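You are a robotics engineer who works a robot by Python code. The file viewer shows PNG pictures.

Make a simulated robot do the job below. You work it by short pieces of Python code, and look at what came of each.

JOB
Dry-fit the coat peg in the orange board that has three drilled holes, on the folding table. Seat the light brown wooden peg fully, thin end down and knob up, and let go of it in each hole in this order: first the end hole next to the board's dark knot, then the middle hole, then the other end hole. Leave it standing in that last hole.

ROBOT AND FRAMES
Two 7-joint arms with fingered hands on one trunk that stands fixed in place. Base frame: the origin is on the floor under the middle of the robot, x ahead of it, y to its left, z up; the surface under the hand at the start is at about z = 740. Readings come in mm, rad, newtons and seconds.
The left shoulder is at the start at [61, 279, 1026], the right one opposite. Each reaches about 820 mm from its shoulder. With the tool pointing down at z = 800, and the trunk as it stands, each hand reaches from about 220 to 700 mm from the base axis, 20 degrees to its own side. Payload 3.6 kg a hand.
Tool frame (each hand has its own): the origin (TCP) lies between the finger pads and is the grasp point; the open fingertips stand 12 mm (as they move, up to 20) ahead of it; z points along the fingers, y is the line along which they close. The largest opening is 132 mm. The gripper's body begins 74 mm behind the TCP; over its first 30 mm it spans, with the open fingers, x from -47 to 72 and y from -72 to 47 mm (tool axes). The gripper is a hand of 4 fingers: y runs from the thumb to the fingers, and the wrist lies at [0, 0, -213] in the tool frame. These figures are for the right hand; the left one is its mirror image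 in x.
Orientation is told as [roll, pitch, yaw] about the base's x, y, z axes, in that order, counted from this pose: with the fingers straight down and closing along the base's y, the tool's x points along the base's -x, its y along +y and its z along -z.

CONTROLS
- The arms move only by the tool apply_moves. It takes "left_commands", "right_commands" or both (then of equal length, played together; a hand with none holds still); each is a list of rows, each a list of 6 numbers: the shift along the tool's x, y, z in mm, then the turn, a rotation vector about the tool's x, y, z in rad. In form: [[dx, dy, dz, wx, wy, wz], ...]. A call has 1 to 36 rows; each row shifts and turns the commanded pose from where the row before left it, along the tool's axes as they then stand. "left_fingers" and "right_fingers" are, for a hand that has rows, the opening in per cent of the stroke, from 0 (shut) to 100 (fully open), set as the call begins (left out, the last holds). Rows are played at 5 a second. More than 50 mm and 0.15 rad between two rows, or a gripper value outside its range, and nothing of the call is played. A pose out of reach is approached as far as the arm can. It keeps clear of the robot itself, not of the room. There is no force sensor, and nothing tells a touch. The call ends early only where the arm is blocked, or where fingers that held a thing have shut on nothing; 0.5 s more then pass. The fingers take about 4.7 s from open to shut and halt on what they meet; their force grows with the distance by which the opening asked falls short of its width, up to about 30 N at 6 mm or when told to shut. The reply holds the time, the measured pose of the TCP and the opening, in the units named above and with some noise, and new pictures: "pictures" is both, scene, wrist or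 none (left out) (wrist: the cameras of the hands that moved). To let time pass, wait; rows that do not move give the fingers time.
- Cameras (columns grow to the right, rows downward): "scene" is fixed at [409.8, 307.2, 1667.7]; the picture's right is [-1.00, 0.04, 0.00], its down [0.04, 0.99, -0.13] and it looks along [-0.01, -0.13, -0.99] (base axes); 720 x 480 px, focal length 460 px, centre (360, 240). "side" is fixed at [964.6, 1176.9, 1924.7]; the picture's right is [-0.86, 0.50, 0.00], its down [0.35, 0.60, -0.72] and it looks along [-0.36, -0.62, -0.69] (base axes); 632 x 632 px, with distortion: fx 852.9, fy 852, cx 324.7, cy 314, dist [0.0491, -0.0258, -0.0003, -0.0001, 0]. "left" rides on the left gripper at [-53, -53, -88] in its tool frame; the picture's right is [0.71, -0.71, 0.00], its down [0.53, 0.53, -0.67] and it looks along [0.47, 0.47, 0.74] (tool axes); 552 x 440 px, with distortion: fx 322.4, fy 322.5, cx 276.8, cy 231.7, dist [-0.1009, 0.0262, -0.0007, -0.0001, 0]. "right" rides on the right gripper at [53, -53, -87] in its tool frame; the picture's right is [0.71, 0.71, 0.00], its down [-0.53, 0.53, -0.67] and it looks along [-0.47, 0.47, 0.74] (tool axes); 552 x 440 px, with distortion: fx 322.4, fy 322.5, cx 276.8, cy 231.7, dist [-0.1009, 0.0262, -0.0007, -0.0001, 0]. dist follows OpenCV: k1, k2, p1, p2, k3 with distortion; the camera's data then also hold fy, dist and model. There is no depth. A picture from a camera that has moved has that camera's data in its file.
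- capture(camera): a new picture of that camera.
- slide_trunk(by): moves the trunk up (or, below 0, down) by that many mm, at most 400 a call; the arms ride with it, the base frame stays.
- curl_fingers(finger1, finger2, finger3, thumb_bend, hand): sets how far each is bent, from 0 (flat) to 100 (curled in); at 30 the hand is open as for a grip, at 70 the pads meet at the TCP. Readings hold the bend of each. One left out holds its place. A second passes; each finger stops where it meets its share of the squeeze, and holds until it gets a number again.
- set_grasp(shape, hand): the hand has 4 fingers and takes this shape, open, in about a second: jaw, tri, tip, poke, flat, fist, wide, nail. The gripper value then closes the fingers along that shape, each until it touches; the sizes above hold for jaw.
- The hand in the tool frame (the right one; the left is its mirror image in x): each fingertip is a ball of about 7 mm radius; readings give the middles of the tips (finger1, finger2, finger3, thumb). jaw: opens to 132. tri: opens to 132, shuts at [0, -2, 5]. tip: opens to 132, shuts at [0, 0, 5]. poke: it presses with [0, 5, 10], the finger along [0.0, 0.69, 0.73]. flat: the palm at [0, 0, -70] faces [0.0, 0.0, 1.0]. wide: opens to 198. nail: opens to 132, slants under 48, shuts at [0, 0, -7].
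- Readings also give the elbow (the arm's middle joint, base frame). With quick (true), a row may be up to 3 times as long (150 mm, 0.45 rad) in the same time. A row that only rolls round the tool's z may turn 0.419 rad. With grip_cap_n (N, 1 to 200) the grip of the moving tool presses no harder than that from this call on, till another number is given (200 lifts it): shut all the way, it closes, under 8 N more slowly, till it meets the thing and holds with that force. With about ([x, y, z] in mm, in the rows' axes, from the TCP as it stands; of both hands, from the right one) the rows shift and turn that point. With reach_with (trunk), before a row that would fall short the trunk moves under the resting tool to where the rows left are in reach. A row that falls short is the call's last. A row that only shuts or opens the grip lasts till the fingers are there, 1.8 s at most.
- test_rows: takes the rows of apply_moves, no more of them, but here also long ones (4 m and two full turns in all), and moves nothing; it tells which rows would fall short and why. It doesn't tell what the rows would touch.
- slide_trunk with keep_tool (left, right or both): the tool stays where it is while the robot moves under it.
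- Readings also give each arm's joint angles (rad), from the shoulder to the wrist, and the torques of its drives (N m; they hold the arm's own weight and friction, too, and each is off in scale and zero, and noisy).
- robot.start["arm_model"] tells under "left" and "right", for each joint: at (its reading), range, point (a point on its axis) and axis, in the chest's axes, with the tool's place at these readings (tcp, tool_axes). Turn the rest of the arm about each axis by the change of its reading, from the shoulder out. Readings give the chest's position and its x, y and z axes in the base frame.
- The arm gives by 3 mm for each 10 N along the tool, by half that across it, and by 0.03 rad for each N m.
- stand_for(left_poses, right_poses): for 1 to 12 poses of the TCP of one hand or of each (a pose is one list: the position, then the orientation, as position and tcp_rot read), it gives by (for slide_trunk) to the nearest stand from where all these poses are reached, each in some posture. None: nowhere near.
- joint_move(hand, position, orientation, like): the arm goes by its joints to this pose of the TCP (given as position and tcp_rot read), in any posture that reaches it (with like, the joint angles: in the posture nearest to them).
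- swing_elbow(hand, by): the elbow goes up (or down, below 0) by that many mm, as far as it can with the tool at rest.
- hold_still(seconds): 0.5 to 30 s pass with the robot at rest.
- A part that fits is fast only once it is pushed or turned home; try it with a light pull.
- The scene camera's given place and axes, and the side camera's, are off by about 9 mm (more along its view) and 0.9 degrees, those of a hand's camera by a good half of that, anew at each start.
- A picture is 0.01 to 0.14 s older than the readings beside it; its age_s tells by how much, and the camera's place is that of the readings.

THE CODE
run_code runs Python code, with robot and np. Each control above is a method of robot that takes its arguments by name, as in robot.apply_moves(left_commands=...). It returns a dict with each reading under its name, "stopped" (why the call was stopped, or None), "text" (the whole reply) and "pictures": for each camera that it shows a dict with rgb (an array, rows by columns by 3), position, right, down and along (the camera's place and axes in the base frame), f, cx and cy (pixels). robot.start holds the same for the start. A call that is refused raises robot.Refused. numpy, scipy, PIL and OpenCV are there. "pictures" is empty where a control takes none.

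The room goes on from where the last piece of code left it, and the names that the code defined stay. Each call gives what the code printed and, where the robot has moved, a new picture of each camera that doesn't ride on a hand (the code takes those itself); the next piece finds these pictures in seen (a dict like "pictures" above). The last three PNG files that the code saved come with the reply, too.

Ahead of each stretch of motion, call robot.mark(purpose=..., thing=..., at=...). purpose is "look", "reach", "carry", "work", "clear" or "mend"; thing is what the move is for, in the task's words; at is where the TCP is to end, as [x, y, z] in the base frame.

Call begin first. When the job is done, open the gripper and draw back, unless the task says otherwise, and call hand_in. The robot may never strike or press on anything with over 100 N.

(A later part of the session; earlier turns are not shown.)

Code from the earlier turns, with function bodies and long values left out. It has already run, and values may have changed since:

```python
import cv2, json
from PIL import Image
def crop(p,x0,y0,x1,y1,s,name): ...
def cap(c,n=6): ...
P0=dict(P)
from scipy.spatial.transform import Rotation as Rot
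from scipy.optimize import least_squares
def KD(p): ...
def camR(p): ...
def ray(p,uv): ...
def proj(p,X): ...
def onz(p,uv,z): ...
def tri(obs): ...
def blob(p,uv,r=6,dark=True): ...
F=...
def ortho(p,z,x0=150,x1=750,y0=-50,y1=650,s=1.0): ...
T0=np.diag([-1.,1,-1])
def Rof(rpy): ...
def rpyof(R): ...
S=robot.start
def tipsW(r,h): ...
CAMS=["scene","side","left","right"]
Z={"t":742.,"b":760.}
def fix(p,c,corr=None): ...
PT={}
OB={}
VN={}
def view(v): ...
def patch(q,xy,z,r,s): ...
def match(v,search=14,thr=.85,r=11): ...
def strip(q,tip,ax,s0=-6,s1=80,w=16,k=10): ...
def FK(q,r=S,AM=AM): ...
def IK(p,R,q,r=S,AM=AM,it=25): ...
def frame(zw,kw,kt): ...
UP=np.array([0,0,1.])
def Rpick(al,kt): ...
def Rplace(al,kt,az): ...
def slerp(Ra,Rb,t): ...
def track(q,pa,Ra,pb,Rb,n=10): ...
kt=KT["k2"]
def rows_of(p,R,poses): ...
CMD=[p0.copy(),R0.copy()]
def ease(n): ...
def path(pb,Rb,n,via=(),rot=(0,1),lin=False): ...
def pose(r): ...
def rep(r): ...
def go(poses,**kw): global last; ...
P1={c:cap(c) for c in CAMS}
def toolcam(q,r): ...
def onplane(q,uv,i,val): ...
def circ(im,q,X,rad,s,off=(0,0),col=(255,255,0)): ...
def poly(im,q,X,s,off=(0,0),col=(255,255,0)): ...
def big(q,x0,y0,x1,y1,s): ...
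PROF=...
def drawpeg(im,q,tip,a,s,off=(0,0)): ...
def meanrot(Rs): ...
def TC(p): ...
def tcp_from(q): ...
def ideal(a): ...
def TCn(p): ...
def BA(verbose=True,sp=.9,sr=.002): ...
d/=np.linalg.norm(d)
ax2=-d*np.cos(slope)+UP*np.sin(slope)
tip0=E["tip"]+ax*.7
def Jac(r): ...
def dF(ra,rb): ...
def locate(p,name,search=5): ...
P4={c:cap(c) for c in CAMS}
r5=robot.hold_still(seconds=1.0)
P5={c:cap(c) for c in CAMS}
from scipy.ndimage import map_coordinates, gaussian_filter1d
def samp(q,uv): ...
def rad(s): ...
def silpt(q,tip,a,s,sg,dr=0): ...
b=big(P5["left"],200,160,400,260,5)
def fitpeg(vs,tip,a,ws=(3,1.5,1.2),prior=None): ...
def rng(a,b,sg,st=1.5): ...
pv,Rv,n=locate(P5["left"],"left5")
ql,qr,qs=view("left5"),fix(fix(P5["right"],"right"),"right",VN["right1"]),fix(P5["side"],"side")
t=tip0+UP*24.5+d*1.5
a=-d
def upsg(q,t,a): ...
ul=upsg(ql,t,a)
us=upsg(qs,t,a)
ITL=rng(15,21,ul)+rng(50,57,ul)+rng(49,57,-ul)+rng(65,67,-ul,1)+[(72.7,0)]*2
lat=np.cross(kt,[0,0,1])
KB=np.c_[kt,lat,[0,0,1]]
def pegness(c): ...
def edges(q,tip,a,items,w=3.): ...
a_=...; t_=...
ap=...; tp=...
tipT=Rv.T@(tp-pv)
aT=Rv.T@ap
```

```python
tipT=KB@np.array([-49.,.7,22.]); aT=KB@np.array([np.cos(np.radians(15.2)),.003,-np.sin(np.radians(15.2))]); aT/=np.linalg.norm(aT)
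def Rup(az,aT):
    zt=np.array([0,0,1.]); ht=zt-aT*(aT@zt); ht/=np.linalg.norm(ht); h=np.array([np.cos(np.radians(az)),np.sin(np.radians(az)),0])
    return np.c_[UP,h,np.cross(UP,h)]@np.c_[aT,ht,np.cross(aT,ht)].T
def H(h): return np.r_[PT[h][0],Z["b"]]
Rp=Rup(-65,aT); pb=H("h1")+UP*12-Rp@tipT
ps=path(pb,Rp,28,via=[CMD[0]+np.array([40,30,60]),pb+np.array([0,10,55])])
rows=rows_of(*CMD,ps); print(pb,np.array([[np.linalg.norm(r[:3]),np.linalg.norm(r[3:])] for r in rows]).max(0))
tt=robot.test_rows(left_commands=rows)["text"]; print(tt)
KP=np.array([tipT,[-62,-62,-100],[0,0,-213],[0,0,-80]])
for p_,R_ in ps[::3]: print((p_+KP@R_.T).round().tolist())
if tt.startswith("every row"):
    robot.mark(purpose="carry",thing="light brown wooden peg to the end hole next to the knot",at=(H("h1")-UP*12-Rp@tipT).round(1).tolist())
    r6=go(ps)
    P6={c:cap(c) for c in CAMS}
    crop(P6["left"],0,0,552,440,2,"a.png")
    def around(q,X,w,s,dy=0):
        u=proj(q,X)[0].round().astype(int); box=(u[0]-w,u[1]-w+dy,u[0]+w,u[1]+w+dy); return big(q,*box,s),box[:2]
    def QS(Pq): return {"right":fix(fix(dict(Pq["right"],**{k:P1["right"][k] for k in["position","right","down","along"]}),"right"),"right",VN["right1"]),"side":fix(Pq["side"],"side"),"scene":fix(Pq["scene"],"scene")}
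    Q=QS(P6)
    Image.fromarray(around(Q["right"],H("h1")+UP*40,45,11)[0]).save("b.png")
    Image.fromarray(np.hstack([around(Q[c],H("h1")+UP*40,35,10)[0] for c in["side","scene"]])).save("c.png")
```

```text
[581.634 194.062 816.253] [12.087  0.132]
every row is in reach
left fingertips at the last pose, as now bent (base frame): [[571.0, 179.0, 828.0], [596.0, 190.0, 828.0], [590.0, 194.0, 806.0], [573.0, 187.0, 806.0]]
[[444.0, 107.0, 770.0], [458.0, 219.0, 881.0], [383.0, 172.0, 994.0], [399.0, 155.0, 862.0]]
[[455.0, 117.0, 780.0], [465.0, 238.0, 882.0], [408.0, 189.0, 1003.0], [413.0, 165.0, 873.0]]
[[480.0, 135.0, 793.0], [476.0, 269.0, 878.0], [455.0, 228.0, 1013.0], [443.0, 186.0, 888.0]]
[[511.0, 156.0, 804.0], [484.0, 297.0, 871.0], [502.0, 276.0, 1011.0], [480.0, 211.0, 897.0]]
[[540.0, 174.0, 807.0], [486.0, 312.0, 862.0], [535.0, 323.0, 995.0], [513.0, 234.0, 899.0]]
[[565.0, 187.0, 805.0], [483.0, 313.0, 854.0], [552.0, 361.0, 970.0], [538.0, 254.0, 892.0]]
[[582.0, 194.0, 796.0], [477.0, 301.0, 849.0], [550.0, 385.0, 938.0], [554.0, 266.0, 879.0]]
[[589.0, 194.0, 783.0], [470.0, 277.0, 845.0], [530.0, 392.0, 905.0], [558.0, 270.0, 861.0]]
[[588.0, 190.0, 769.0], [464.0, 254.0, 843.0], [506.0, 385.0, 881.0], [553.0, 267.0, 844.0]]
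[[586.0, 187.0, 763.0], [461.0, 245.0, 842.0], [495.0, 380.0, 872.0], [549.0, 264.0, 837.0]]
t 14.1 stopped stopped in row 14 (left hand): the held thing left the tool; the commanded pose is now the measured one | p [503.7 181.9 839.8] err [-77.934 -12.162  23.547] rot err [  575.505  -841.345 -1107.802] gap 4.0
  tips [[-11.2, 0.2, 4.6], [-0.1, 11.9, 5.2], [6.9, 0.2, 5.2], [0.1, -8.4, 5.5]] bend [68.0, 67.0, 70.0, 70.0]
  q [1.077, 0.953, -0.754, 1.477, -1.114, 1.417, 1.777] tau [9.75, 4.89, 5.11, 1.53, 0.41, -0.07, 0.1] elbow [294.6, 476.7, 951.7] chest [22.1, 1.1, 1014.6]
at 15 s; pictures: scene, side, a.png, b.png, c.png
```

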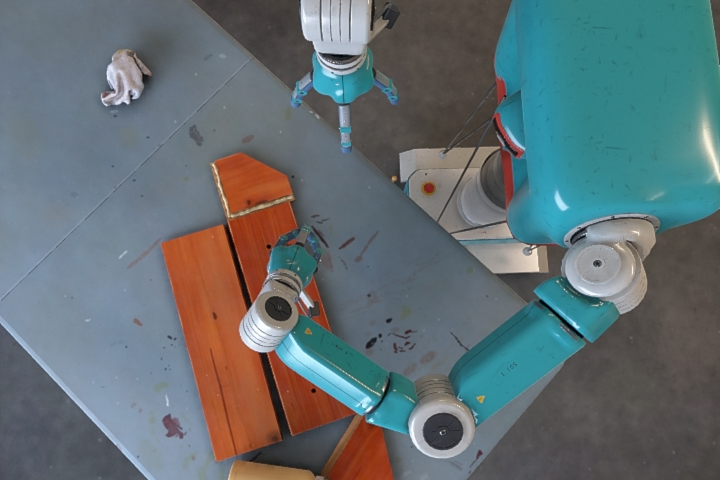

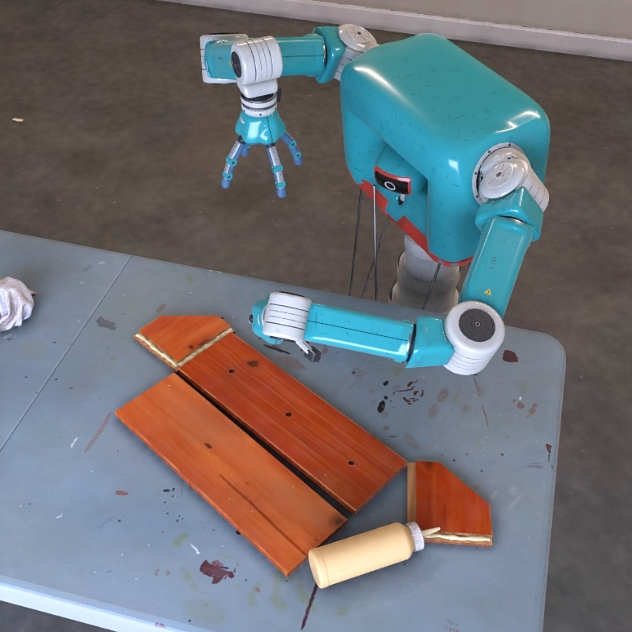

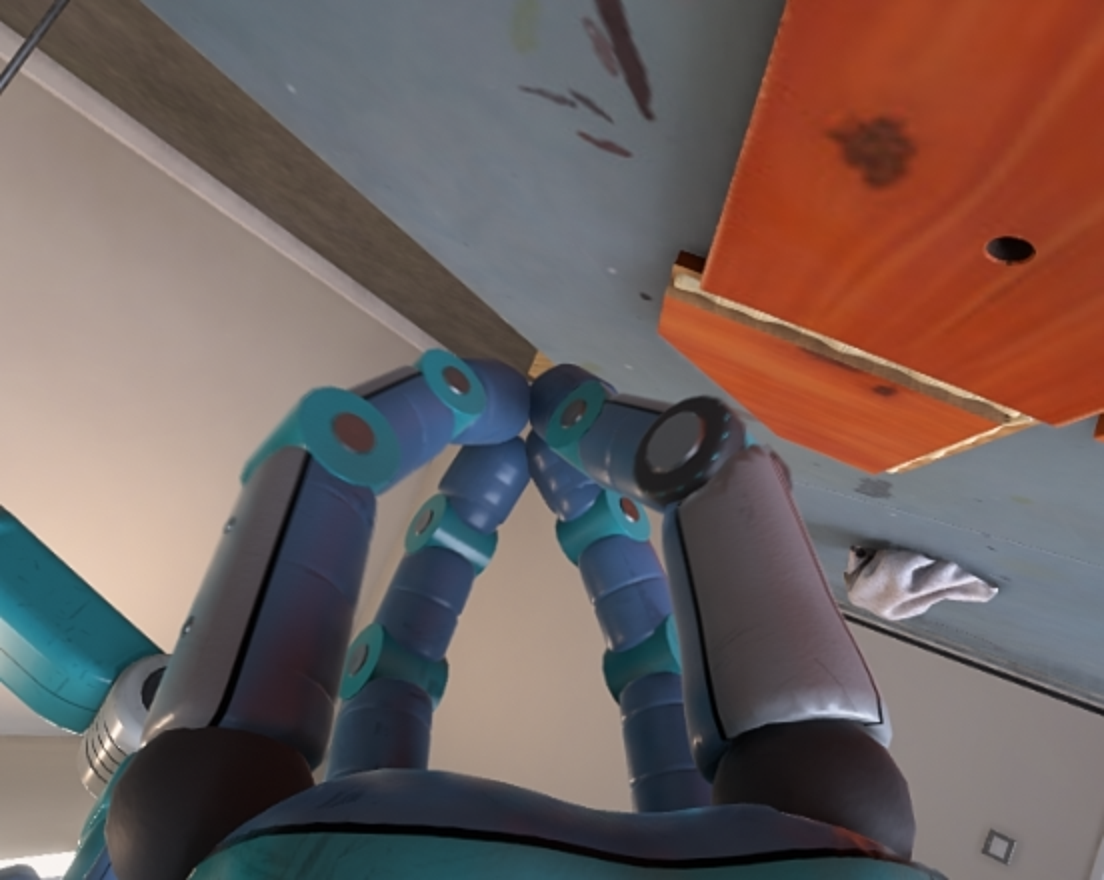

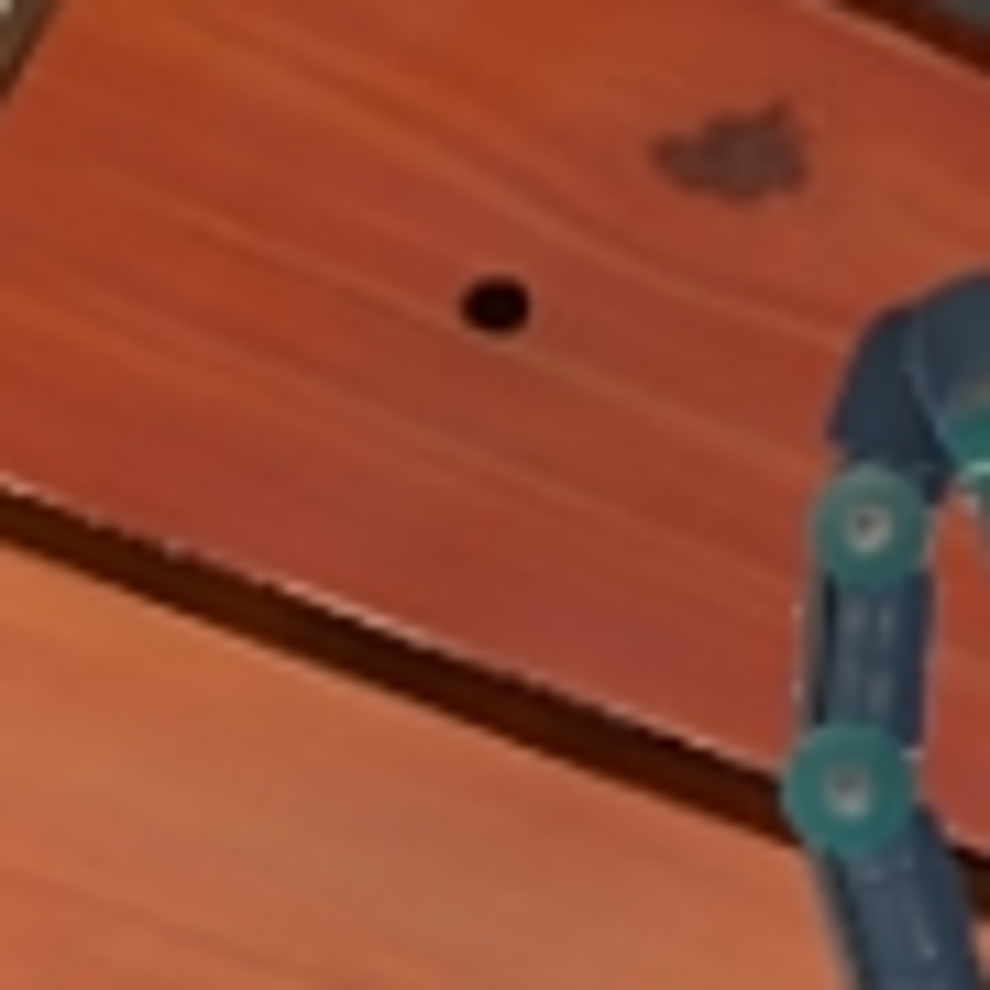

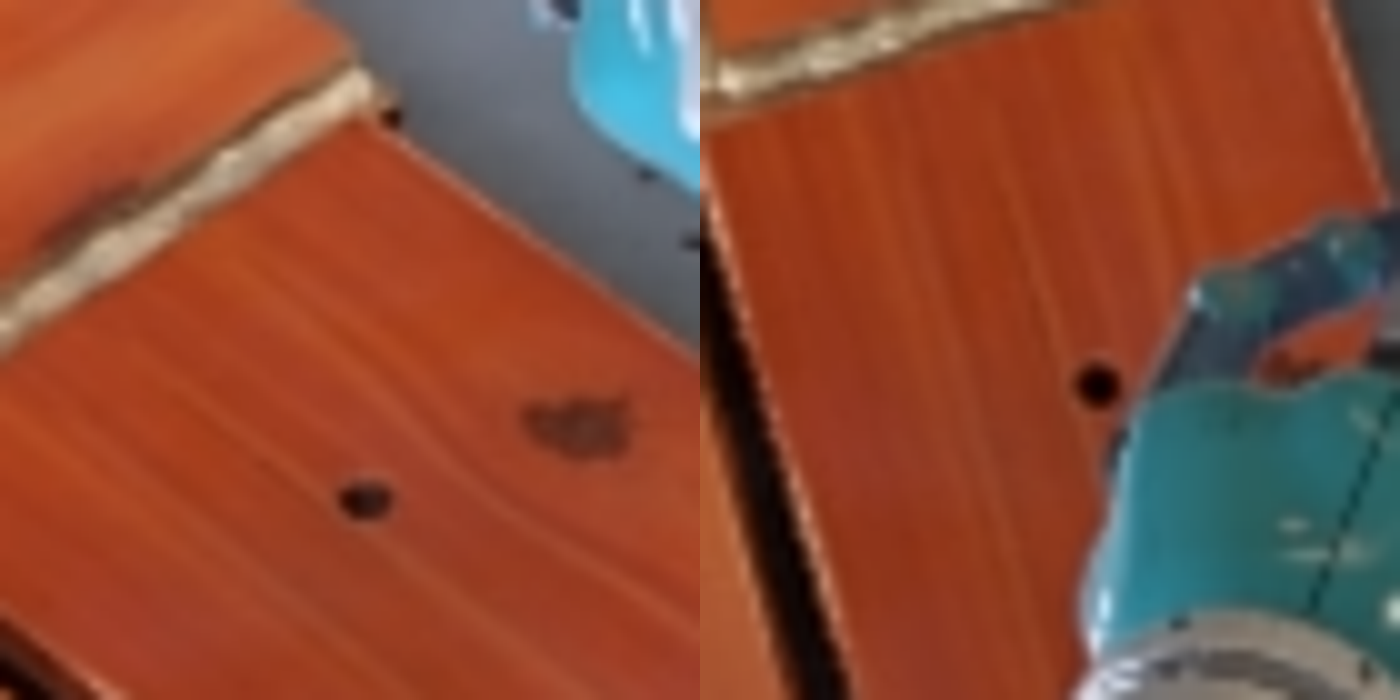

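```python
CMD[0],CMD[1]=pose(r6)
print(r6["text"])
P7={c:cap(c) for c in CAMS}
crop(P7["scene"],370,130,490,230,9,"a.png")
crop(P7["right"],0,0,552,440,2,"b.png")
crop(P7["side"],200,150,500,380,4,"c.png")
for z in (750,300,200,100,10): print(z,onz(fix(P7["scene"],"scene"),(394,179),z))
```

```text
clock: 14.1
left_position: [503.7, 181.9, 839.8]
left_tcp_rot: [0.787, 0.136, 2.767]
left_finger_gap: 4.0
left_shape: jaw
left_bend: [68.0, 67.0, 70.0, 70.0]
left_fingertips: [[-11.2, 0.2, 4.6], [-0.1, 11.9, 5.2], [6.9, 0.2, 5.2], [0.1, -8.4, 5.5]]
left_joint angles: [1.077, 0.953, -0.754, 1.477, -1.114, 1.417, 1.777]
left_joint torques: [9.75, 4.89, 5.11, 1.53, 0.41, -0.07, 0.1]
left_elbow: [294.6, 476.7, 951.7]
right_position: [418.1, 10.1, 1029.4]
right_tcp_rot: [0.0, 0.002, 0.001]
right_finger_gap: 131.9
right_shape: jaw
right_bend: [30.0, 30.0, 30.0, 30.0]
right_fingertips: [[72.4, 0.1, 5.2], [0.3, 72.1, 5.6], [-71.3, 0.0, 4.9], [0.9, -73.0, 4.9]]
right_joint angles: [1.88, 0.384, -0.869, 1.384, 1.728, -2.012, -0.096]
right_joint torques: [14.34, 4.87, 4.83, 0.28, -0.02, -0.1, -0.02]
right_elbow: [364.9, -246.6, 1116.2]
left joints allow a turn about the tool's z of: [4.887, -2.094]
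trunk travel left (down, up): [-293.0, 383.0]
chest position: [22.1, 1.1, 1014.6]
chest axes: [[0.9948, -0.0001, -0.1017], [0.0001, 1.0, -0.0002], [0.1017, 0.0002, 0.9948]]
stopped in row 14 (left hand): the held thing left the tool; the commanded pose is now the measured one
750 [326.591  56.222 750.   ]
300 [287.772 -67.349 300.   ]
200 [279.145 -94.81  200.   ]
100 [ 270.519 -122.27   100.   ]
10 [ 262.755 -146.984   10.   ]
at 16 s; pictures: a.png, b.png, c.png
```

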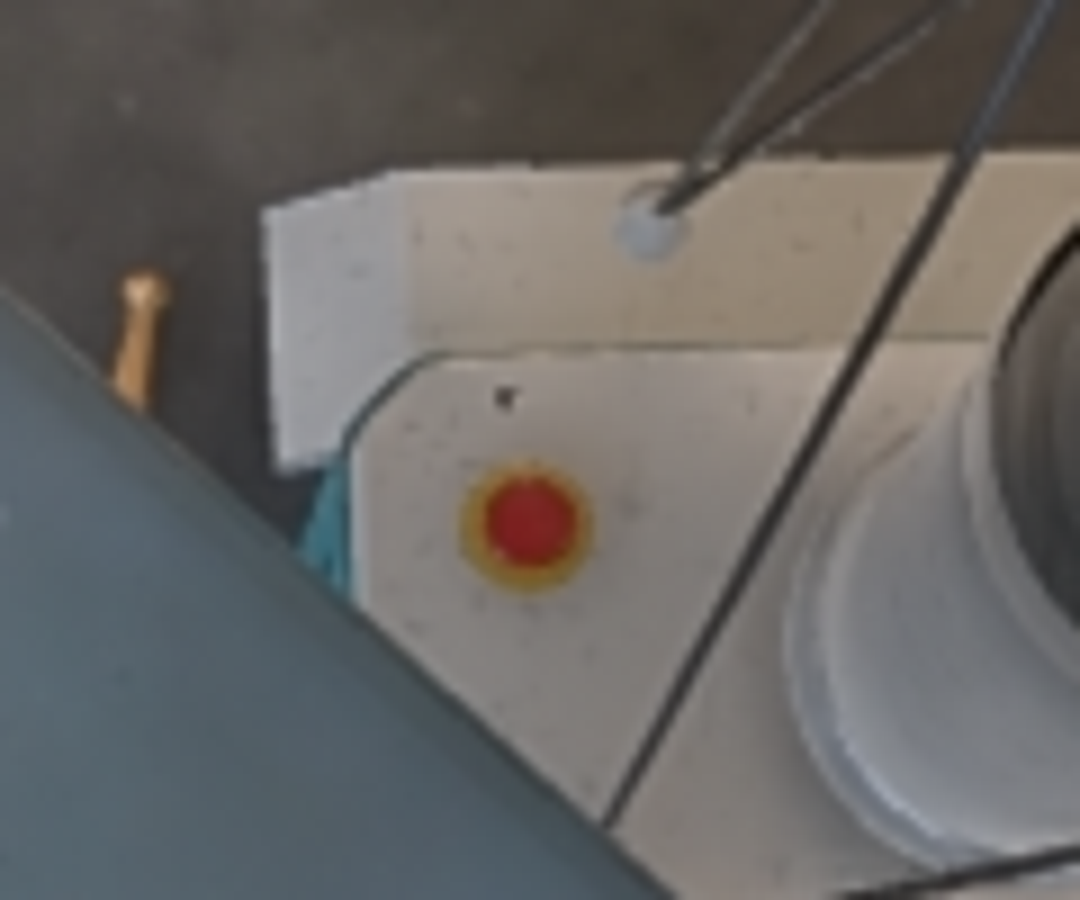

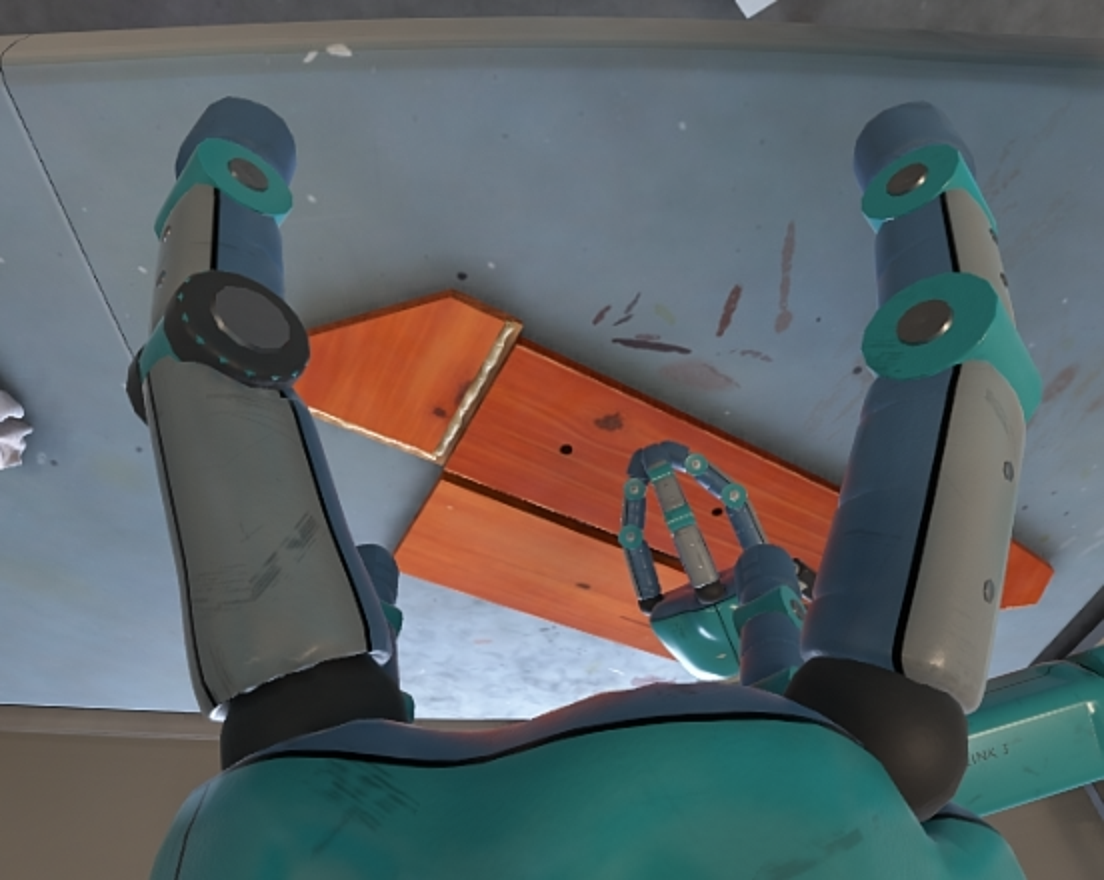

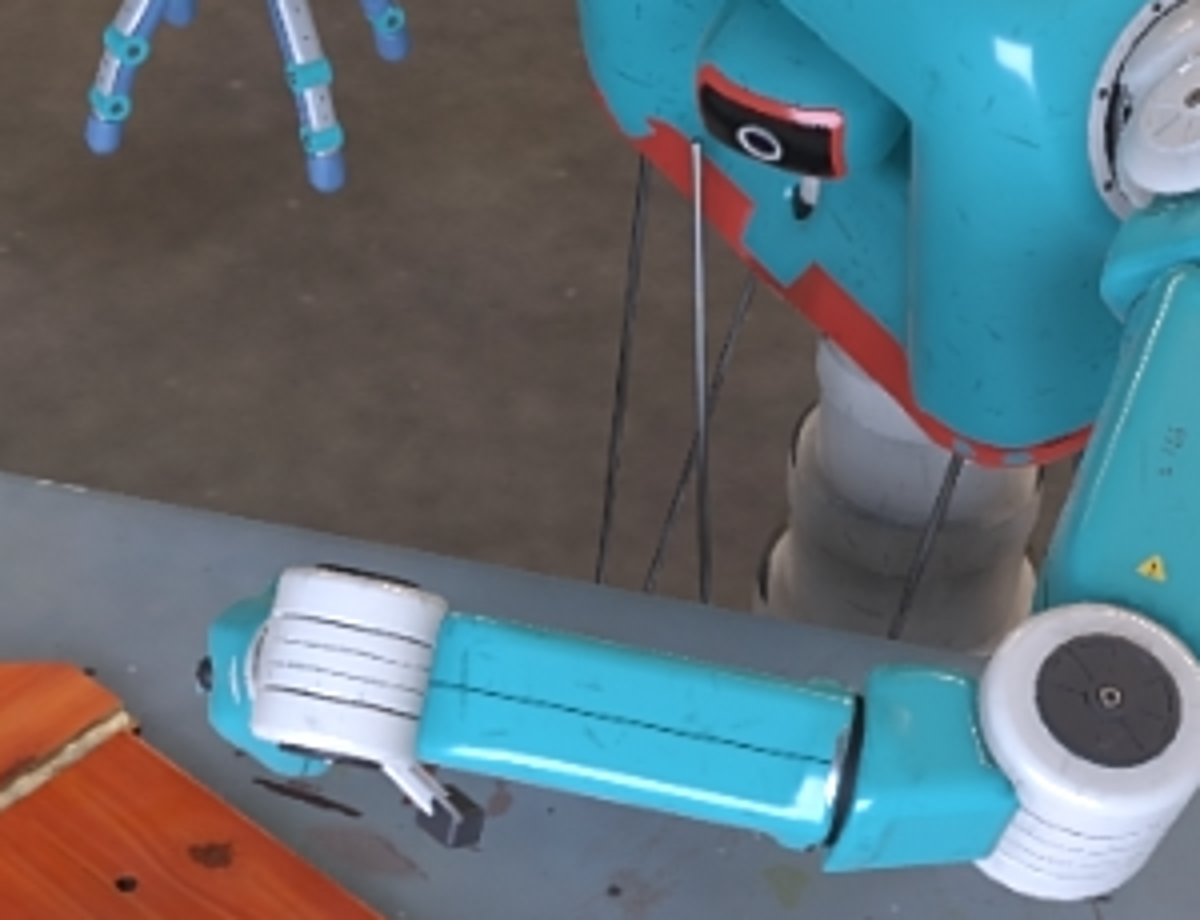

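```python
robot.mark(purpose="mend",thing="light brown wooden peg on the floor",at=[295,-180,15])
r7=robot.hold_still(seconds=3)
P8={c:cap(c) for c in ["scene","side"]}
crop(P8["scene"],350,110,470,210,9,"a.png")
print(onz(fix(P7["scene"],"scene"),(385.5,162),10),onz(fix(P7["scene"],"scene"),(384,174),10))
for z in (15,40,100):
  for ori in ([0,0,0],[0.12,-0.3,0]):
    try: print(z,ori,robot.stand_for(right_poses=[[295,-180,z]+ori])["text"])
    except Exception as e: print(e)
crop(P8["scene"],440,0,720,400,3,"b.png")
crop(P8["side"],320,10,620,400,3,"c.png")
```

```text
[ 291.577 -213.307   10.   ] [ 299.088 -167.366   10.   ]
15 [0, 0, 0] by: None
15 [0.12, -0.3, 0] by: None
40 [0, 0, 0] by: None
40 [0.12, -0.3, 0] by: None
100 [0, 0, 0] by: None
100 [0.12, -0.3, 0] by: None
at 19 s; pictures: scene, side, a.png, b.png, c.png
```

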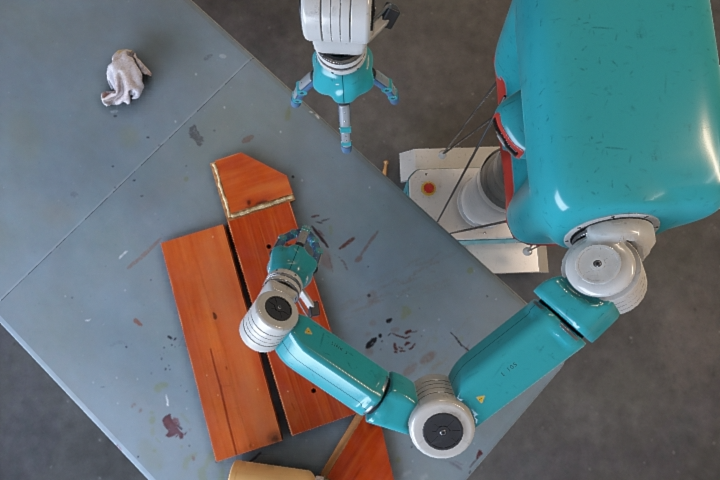

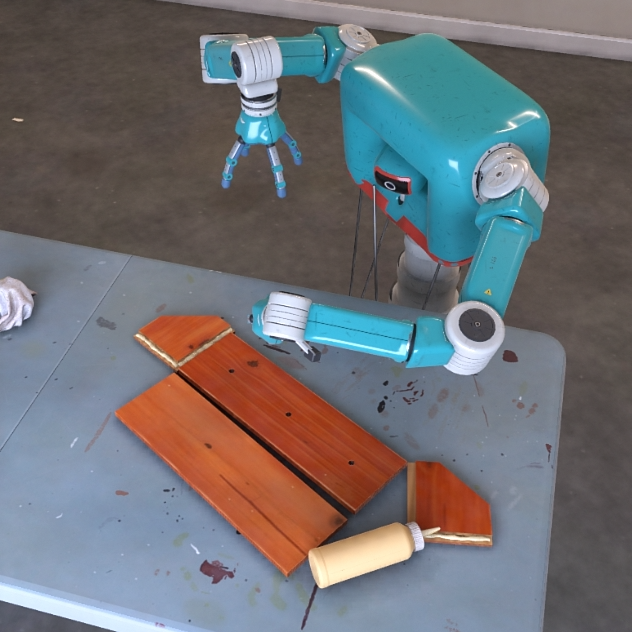

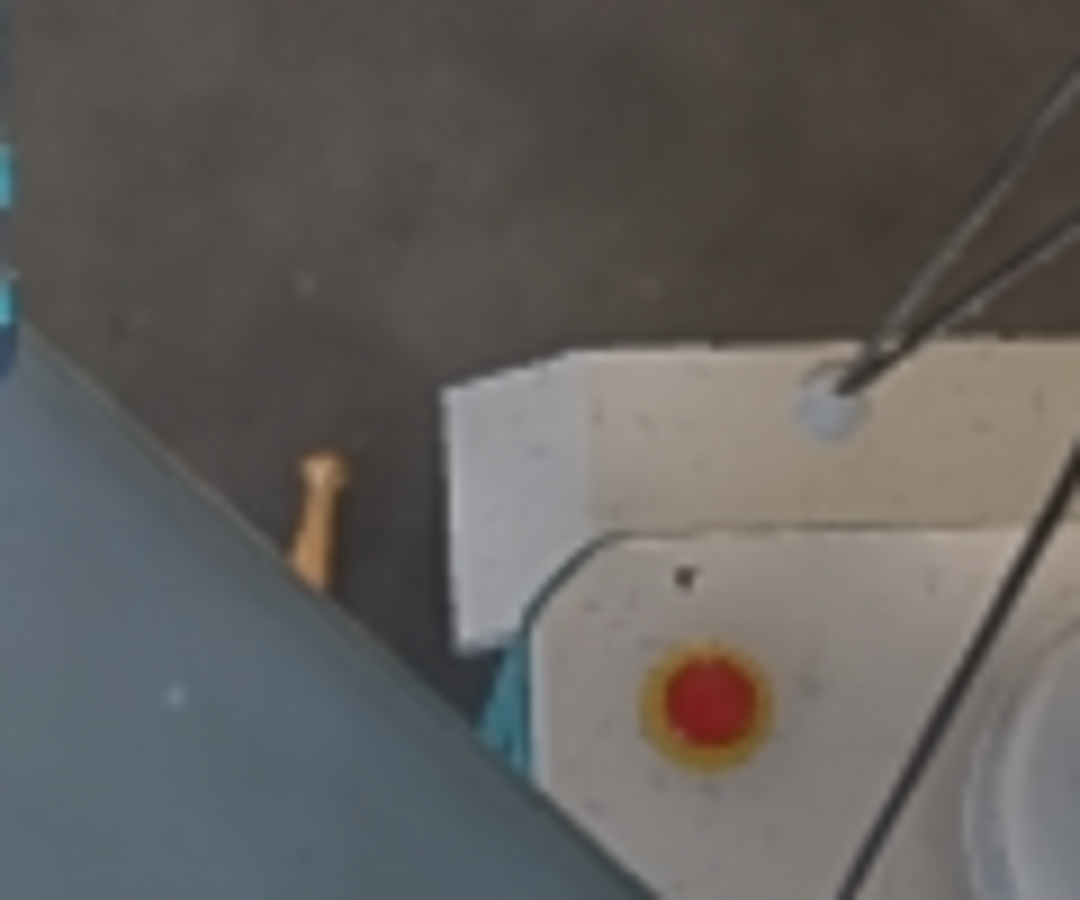

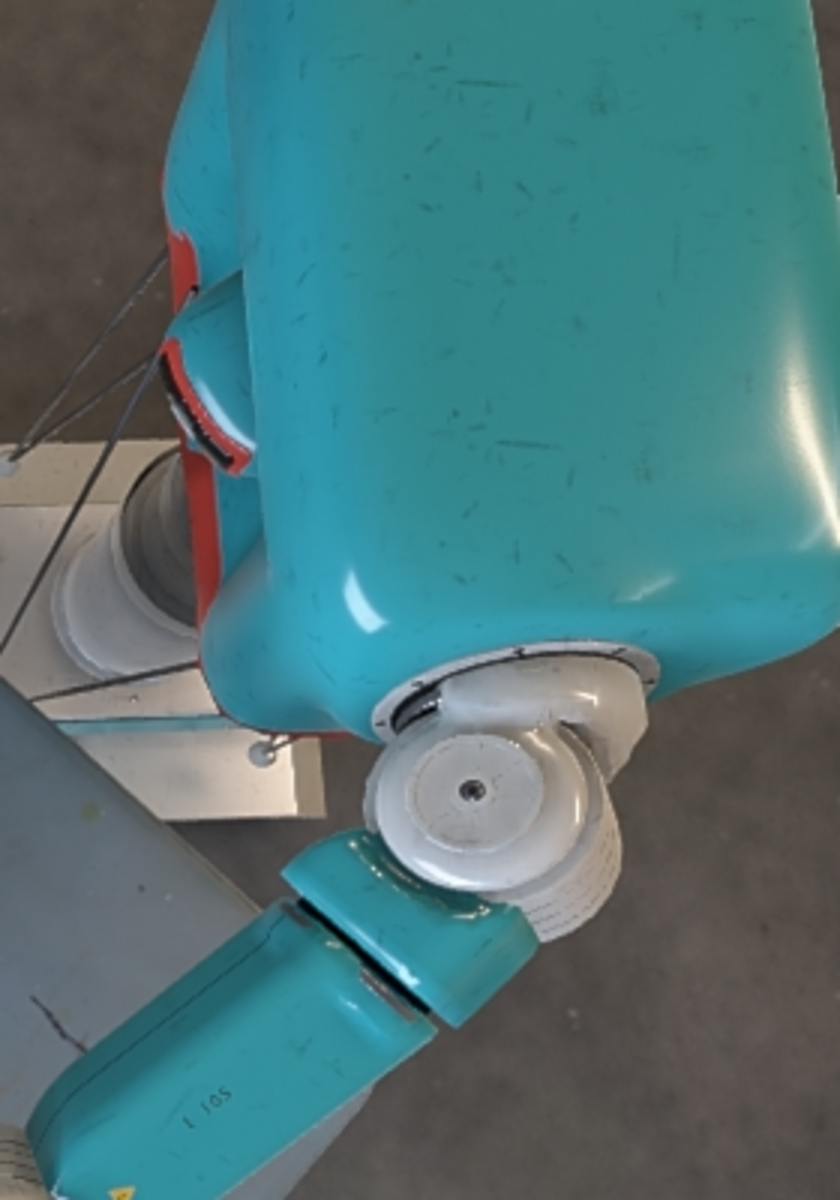

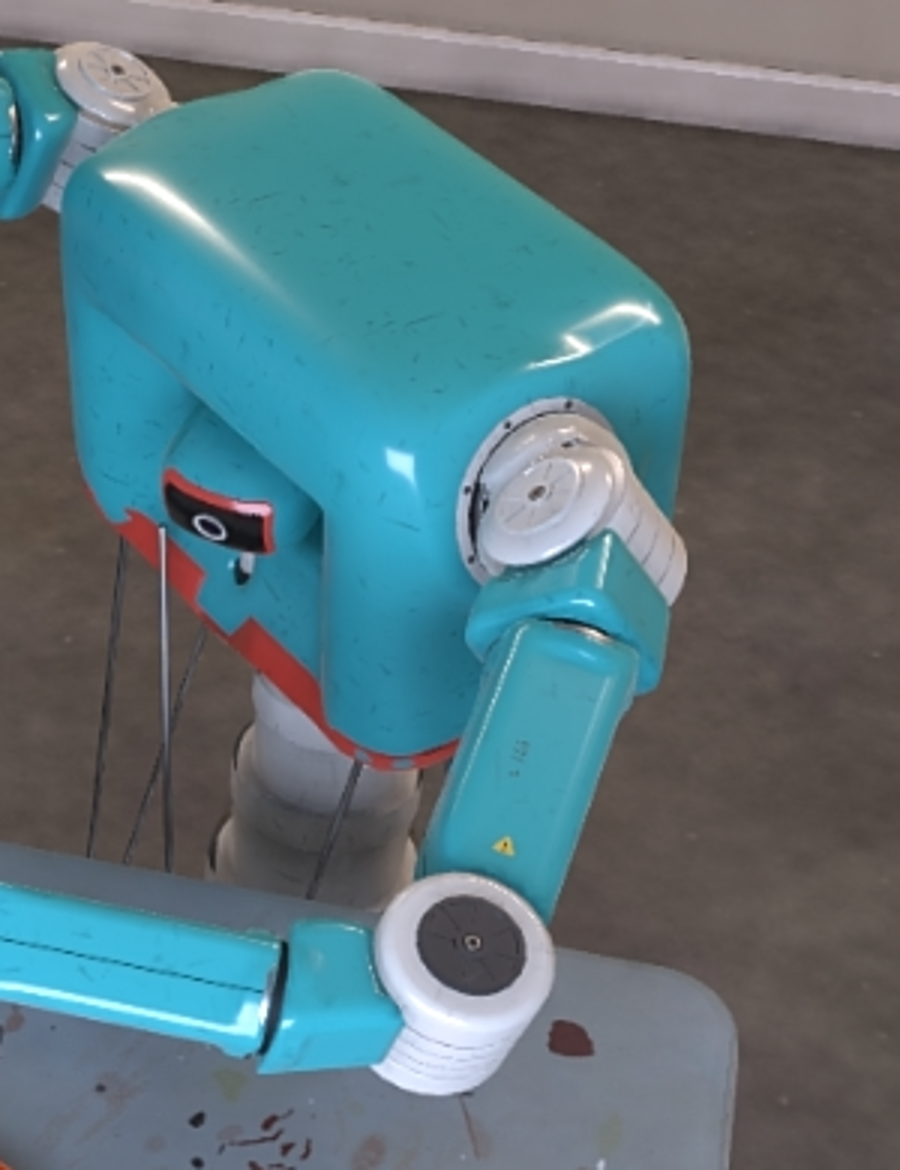

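```python
import time
t0=time.time()
def sf(p,ori=[0,0,0]):
    try: return robot.stand_for(right_poses=[list(map(float,p))+list(map(float,ori))])["by"]
    except Exception as e: return str(e)
for xy in [(295,-190),(300,-300),(150,-400),(60,-350)]:
    print(xy,[(z,sf(xy+(z,))) for z in (600,450,350,280,220,160,100,20)],round(time.time()-t0))
pr,Rr=np.array(r7["right_position"]),Rof(r7["right_tcp_rot"])
print(robot.test_rows(right_commands=rows_of(pr,Rr,[(np.array([350,-300,800.]),Rr),(np.array([300,-250,500.]),Rr),(np.array([296,-190,350.]),Rr),(np.array([296,-190,280.]),Rr),(np.array([296,-190,20.]),Rr)]))["text"])
AMR=S["arm_model"]["right"]; pts=np.array(AMR["point"]); print(np.linalg.norm(np.diff(pts,axis=0),axis=1),np.linalg.norm(pts[3]-pts[1]),np.linalg.norm(pts[5]-pts[3]))
```

```text
(295, -190) [(600, 0.0), (450, 0.0), (350, -100.0), (280, -200.0), (220, None), (160, None), (100, None), (20, None)] 1
(300, -300) [(600, 0.0), (450, 0.0), (350, -100.0), (280, -200.0), (220, -200.0), (160, -200.0), (100, -200.0), (20, None)] 2
(150, -400) [(600, 0.0), (450, 0.0), (350, -100.0), (280, -100.0), (220, -200.0), (160, -200.0), (100, -200.0), (20, None)] 3
(60, -350) [(600, 100.0), (450, 0.0), (350, 0.0), (280, -100.0), (220, -200.0), (160, -200.0), (100, -200.0), (20, None)] 4
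right hand would fall short: row 5 (row 5: the arm is stretched; short by 239.0 mm and 0.0 rad; no clear posture reaches the last pose from here; with reach_with the robot looks for a place from which the rows are in reach)
right fingertips at the last pose, as now bent (base frame): [[225.0, -191.0, 17.0], [297.0, -119.0, 16.0], [369.0, -191.0, 16.0], [297.0, -264.0, 16.0]]
[ 68.014  93.638 220.352  96.685 195.857  54.986] 313.40958823877736 289.52253798279673
at 19 s; pictures: scene, side
```

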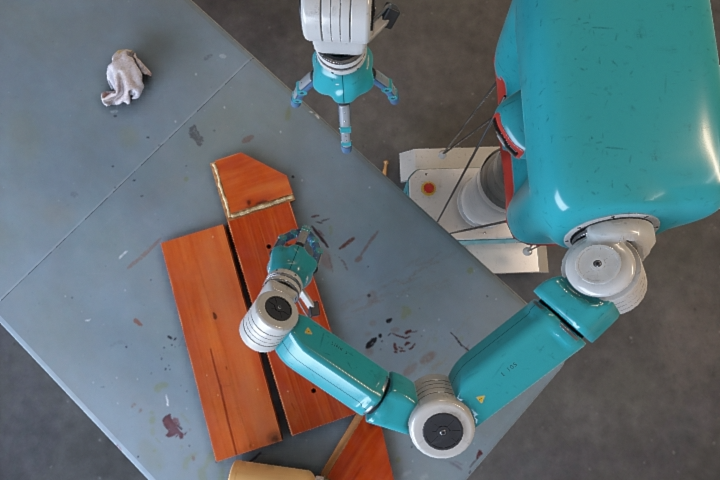

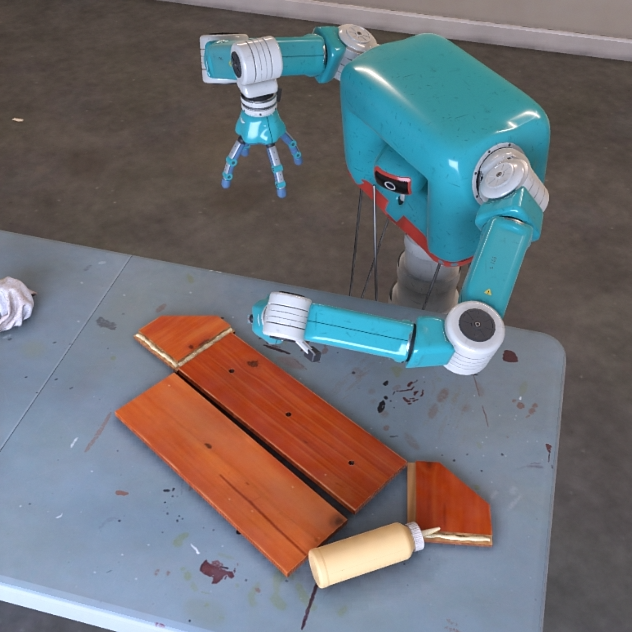

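```python
def lowest(xy,ori=[0,0,0],lo=-20,hi=420):
    if sf(tuple(xy)+(hi,),ori) is None: return None
    while hi-lo>2:
        m=(lo+hi)/2
        if sf(tuple(xy)+(m,),ori) is None: lo=m
        else: hi=m
    return hi
t0=time.time(); LZ=[]
for xy in [(-200,-450),(-50,-450),(100,-450),(250,-450),(400,-450),(100,-600),(450,-250)]:
    z=lowest(xy); LZ.append(xy+(z,)); print(xy,z,sf(xy+(z,)) if z else None,round(time.time()-t0))
W=np.array([l for l in LZ if l[2]])+[0,0,213]
s_=least_squares(lambda c:np.linalg.norm(W-c,axis=1)-603,[60,-279,826]); print(s_.x,s_.fun)
qs0=view("scene0")
print("edge",[onz(qs0,uv,735).round() for uv in [(270,69),(370,161),(445,229),(527,303)]])
for z in (0,60,120,200,260): print(z,[onz(qs0,uv,z)[:2].round().tolist() for uv in [(399,152.5),(400,182),(414,149),(547.5,272),(408,180),(418,169),(428.5,188)]])
```

```text
(-200, -450) 170.78125 -200.0 1
(-50, -450) 95.15625 -200.0 2
(100, -450) 71.09375 -200.0 4
(250, -450) 88.28125 -200.0 5
(400, -450) 151.875 -200.0 6
(100, -600) 145.0 -200.0 7
(450, -250) 153.59375 -200.0 8
[ 113.153 -274.394  863.819] [-3.551  2.159  2.881  1.99  -1.283 -1.298 -1.923]
edge [array([ 583., -202.,  735.]), array([374.,  11., 735.]), array([225., 162., 735.]), array([ 69., 318., 735.])]
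0 [[239.0, -252.0], [240.0, -137.0], [181.0, -263.0], [-280.0, 217.0], [210.0, -144.0], [170.0, -185.0], [135.0, -111.0]]
60 [[245.0, -232.0], [246.0, -121.0], [189.0, -243.0], [-255.0, 220.0], [217.0, -128.0], [179.0, -167.0], [145.0, -96.0]]
120 [[251.0, -211.0], [252.0, -105.0], [197.0, -222.0], [-231.0, 223.0], [224.0, -112.0], [187.0, -150.0], [154.0, -81.0]]
200 [[259.0, -185.0], [260.0, -84.0], [208.0, -195.0], [-198.0, 228.0], [233.0, -90.0], [198.0, -126.0], [167.0, -61.0]]
260 [[265.0, -164.0], [266.0, -68.0], [216.0, -174.0], [-173.0, 231.0], [240.0, -74.0], [207.0, -108.0], [177.0, -46.0]]
at 19 s; pictures: scene, side
```

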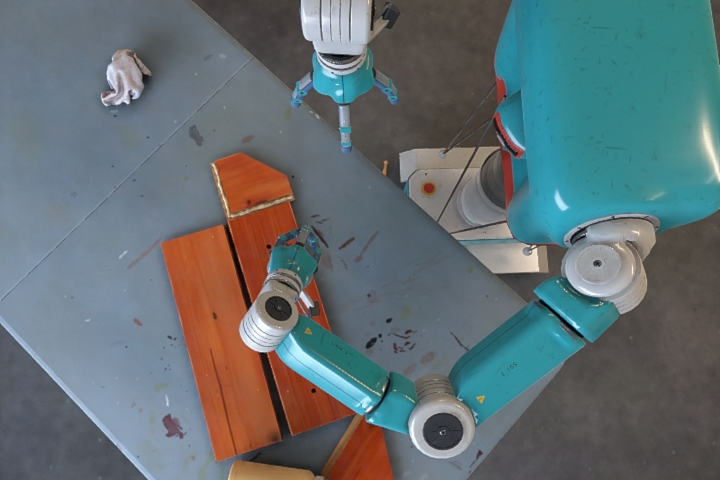

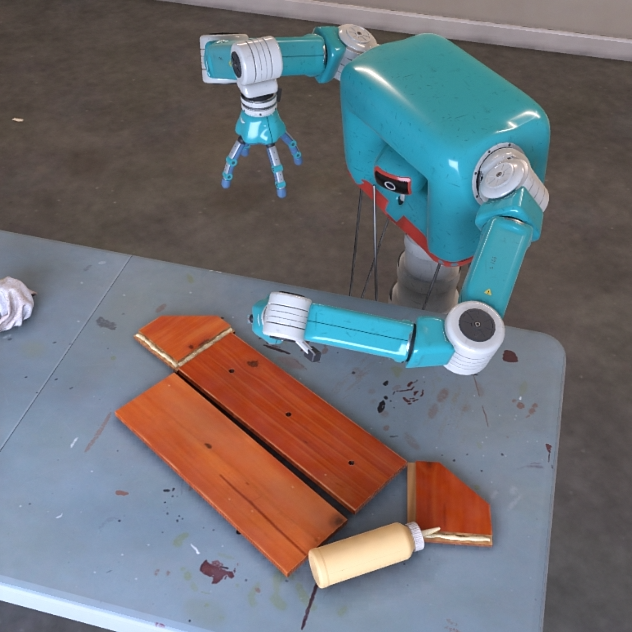

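```python
def sf2(poses):
    return robot.stand_for(right_poses=[[float(v) for v in p] for p in poses])["by"]
def dirpose(c,u,L):
    u=np.array(u,float); u/=np.linalg.norm(u)
    Rr_=Rot.align_vectors([u],[[0,0,-1]])[0].as_matrix()@T0
    return list(c+u*(L+213))+list(rpyof(Rr_)),c+u*L
DIRS=[(1,0,0),(0,-1,0),(1,-1,0),(1,-.3,1),(0.3,-1,1),(1,-.3,-1),(0,-1,-1),(-.6,-.6,-1),(0,-.3,-1),(-.5,-1,0),(.3,-.4,1)]
SPH={}
for by,force in [(-200,[100,-450,100,0,0,0]),(-100,[100,-450,220,0,0,0]),(0,None)]:
    c=np.array([60,-277,1034.+by]); W=[]
    if force: print("force",sf2([force]))
    for u in DIRS:
        lo,hi=480,700
        f=lambda L: sf2(([force] if force else [])+[dirpose(c,u,L)[0]])==by
        if not f(lo): print("no",u); continue
        while hi-lo>2:
            m=(lo+hi)/2
            if f(m): lo=m
            else: hi=m
        W.append(dirpose(c,u,lo)[1])
    W=np.array(W)
    if len(W)>4:
        s_=least_squares(lambda x:np.linalg.norm(W-x[:3],axis=1)-x[3],np.r_[c,600],loss="soft_l1"); print(by,s_.x,s_.fun.round(1)); SPH[by]=s_.x
```

```text
force -200.0
code27:15: UserWarning: Gimbal lock detected. Setting third angle to zero since it is not possible to uniquely determine all angles.
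  f=lambda L: sf2(([force] if force else [])+[dirpose(c,u,L)[0]])==by
code27:21: UserWarning: Gimbal lock detected. Setting third angle to zero since it is not possible to uniquely determine all angles.
  W.append(dirpose(c,u,lo)[1])
-200 [ 113.721 -274.897  828.145  571.722] [ 0.7  0.6  0.4 -0.7 -0.3 -0.8 -0.7  0.3  0.3 -0.2  0.3]
force -200.0
no (1, 0, 0)
no (0, -1, 0)
no (1, -1, 0)
no (1, -0.3, -1)
no (0, -1, -1)
no (-0.6, -0.6, -1)
no (0, -0.3, -1)
no (-0.5, -1, 0)
0 [  69.766 -308.317 1036.731  475.608] [  4.3  62.5  -0.3   0.5 -12.1  -0.8 -13.4  -0.6   0.8  70.6  -0.7]
at 19 s; pictures: scene, side
```

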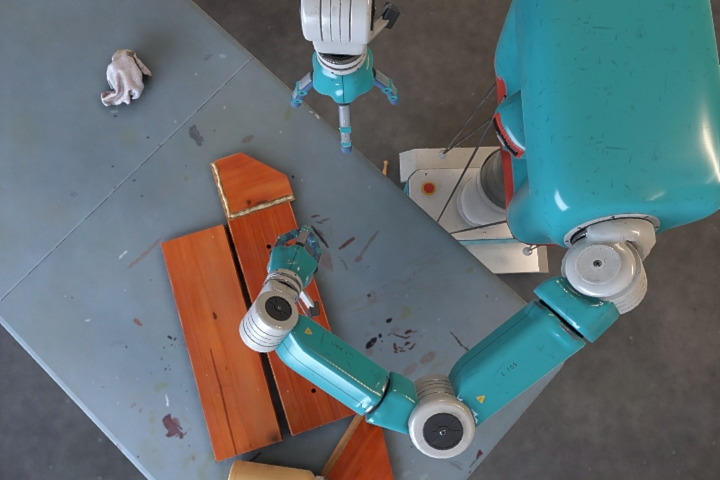

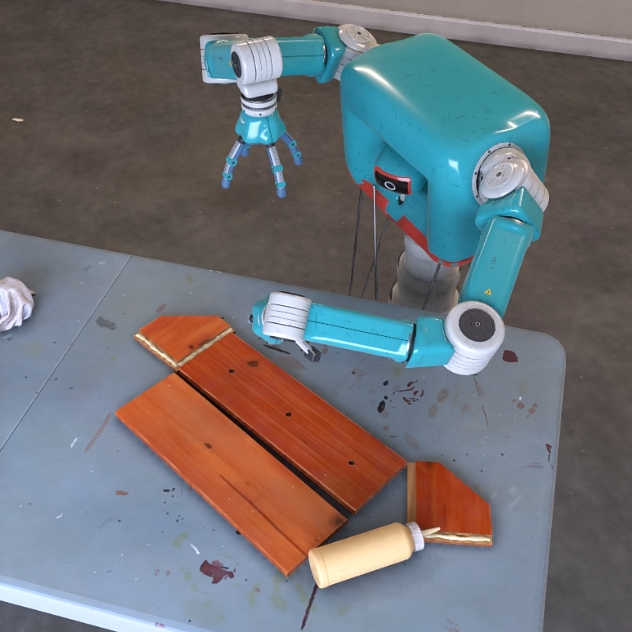

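```python
def grid(q,box,s,step=10):
    im=big(q,*box,s)
    for x in range((box[0]//step+1)*step,box[2],step):
        X=int((x-box[0]+.5)*s); cv2.line(im,(X,0),(X,12),(255,255,0),1); cv2.putText(im,str(x),(X-14,26),0,.45,(255,255,0),1,cv2.LINE_AA)
        for y in range((box[1]//step+1)*step,box[3],step):
            cv2.circle(im,(X,int((y-box[1]+.5)*s)),1,(255,255,0),-1)
    for y in range((box[1]//step+1)*step,box[3],step):
        Y=int((y-box[1]+.5)*s); cv2.putText(im,str(y),(2,Y+5),0,.45,(255,255,0),1,cv2.LINE_AA)
    return im
Image.fromarray(grid(P8["scene"],(480,40,680,320),5,20)).save("a.png")
Image.fromarray(grid(P8["side"],(330,80,570,290),5,20)).save("b.png")
qs0,qd0=view("scene0"),view("side0")
pts=FK(r7["left_joint angles"],r7)[2]
print(pts[:3],proj(qs0,pts[:3]),proj(qd0,pts[:3]))
# real reach of the right arm
c0=np.array([43,-276,1033.])
for u in [(0.2,-0.1,-1),(0.25,0.09,-1)]:
    po,w=dirpose(c0,u,640); po2,_=dirpose(c0,u,520)
    print(robot.test_rows(right_commands=rows_of(pr,Rr,[(np.array([350,-300,800.]),Rr),(np.array([300,-280,500.]),Rr),(np.array(po2[:3]),Rof(po[3:])),(np.array(po[:3]),Rof(po[3:]))]))["text"])
    for L in (590,598,603):
        po,w=dirpose(c0,u,L)
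        print(L,robot.test_rows(right_commands=rows_of(pr,Rr,[(np.array([350,-300,800.]),Rr),(np.array([300,-280,500.]),Rr),(np.array(po2[:3]),Rof(po[3:])),(np.array(po[:3]),Rof(po[3:]))]))["text"].split("\n")[0])
```

```text
[[  41.265  215.398 1014.059]
 [  59.865  280.327 1022.392]
 [ 123.475  344.903  999.091]] [[609.151 230.101]
 [604.204 275.016]
 [556.523 322.379]] [[498.274 174.789]
 [513.649 192.502]
 [506.093 234.142]]
right hand would fall short: row 4 (row 4: the arm is stretched; short by 17.0 mm and 0.0 rad; the last pose is in reach with the trunk moved by -100.0 mm; with reach_with the robot looks for a place from which the rows are in reach)
right fingertips at the last pose, as now bent (base frame): [[140.0, -361.0, 183.0], [212.0, -289.0, 190.0], [282.0, -360.0, 211.0], [210.0, -433.0, 204.0]]
590 every row is in reach
598 every row is in reach
603 every row is in reach
right hand would fall short: row 4 (row 4: the arm would meet the robot's body; short by 65.0 mm and 0.0 rad; no clear posture reaches the last pose from here; with reach_with the robot looks for a place from which the rows are in reach)
right fingertips at the last pose, as now bent (base frame): [[181.0, -202.0, 188.0], [250.0, -131.0, 211.0], [321.0, -203.0, 223.0], [251.0, -275.0, 199.0]]
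590 right hand would fall short: row 4 (row 4: the arm would meet the robot's body; short by 15.0 mm and 0.0 rad; no clear posture reaches the last pose from here; with reach_with the robot looks for a place from which the rows are in reach)
598 right hand would fall short: row 4 (row 4: the arm would meet the robot's body; short by 24.0 mm and 0.0 rad; no clear posture reaches the last pose from here; with reach_with the robot looks for a place from which the rows are in reach)
603 right hand would fall short: row 4 (row 4: the arm would meet the robot's body; short by 29.0 mm and 0.0 rad; no clear posture reaches the last pose from here; with reach_with the robot looks for a place from which the rows are in reach)
at 19 s; pictures: scene, side, a.png, b.png
```

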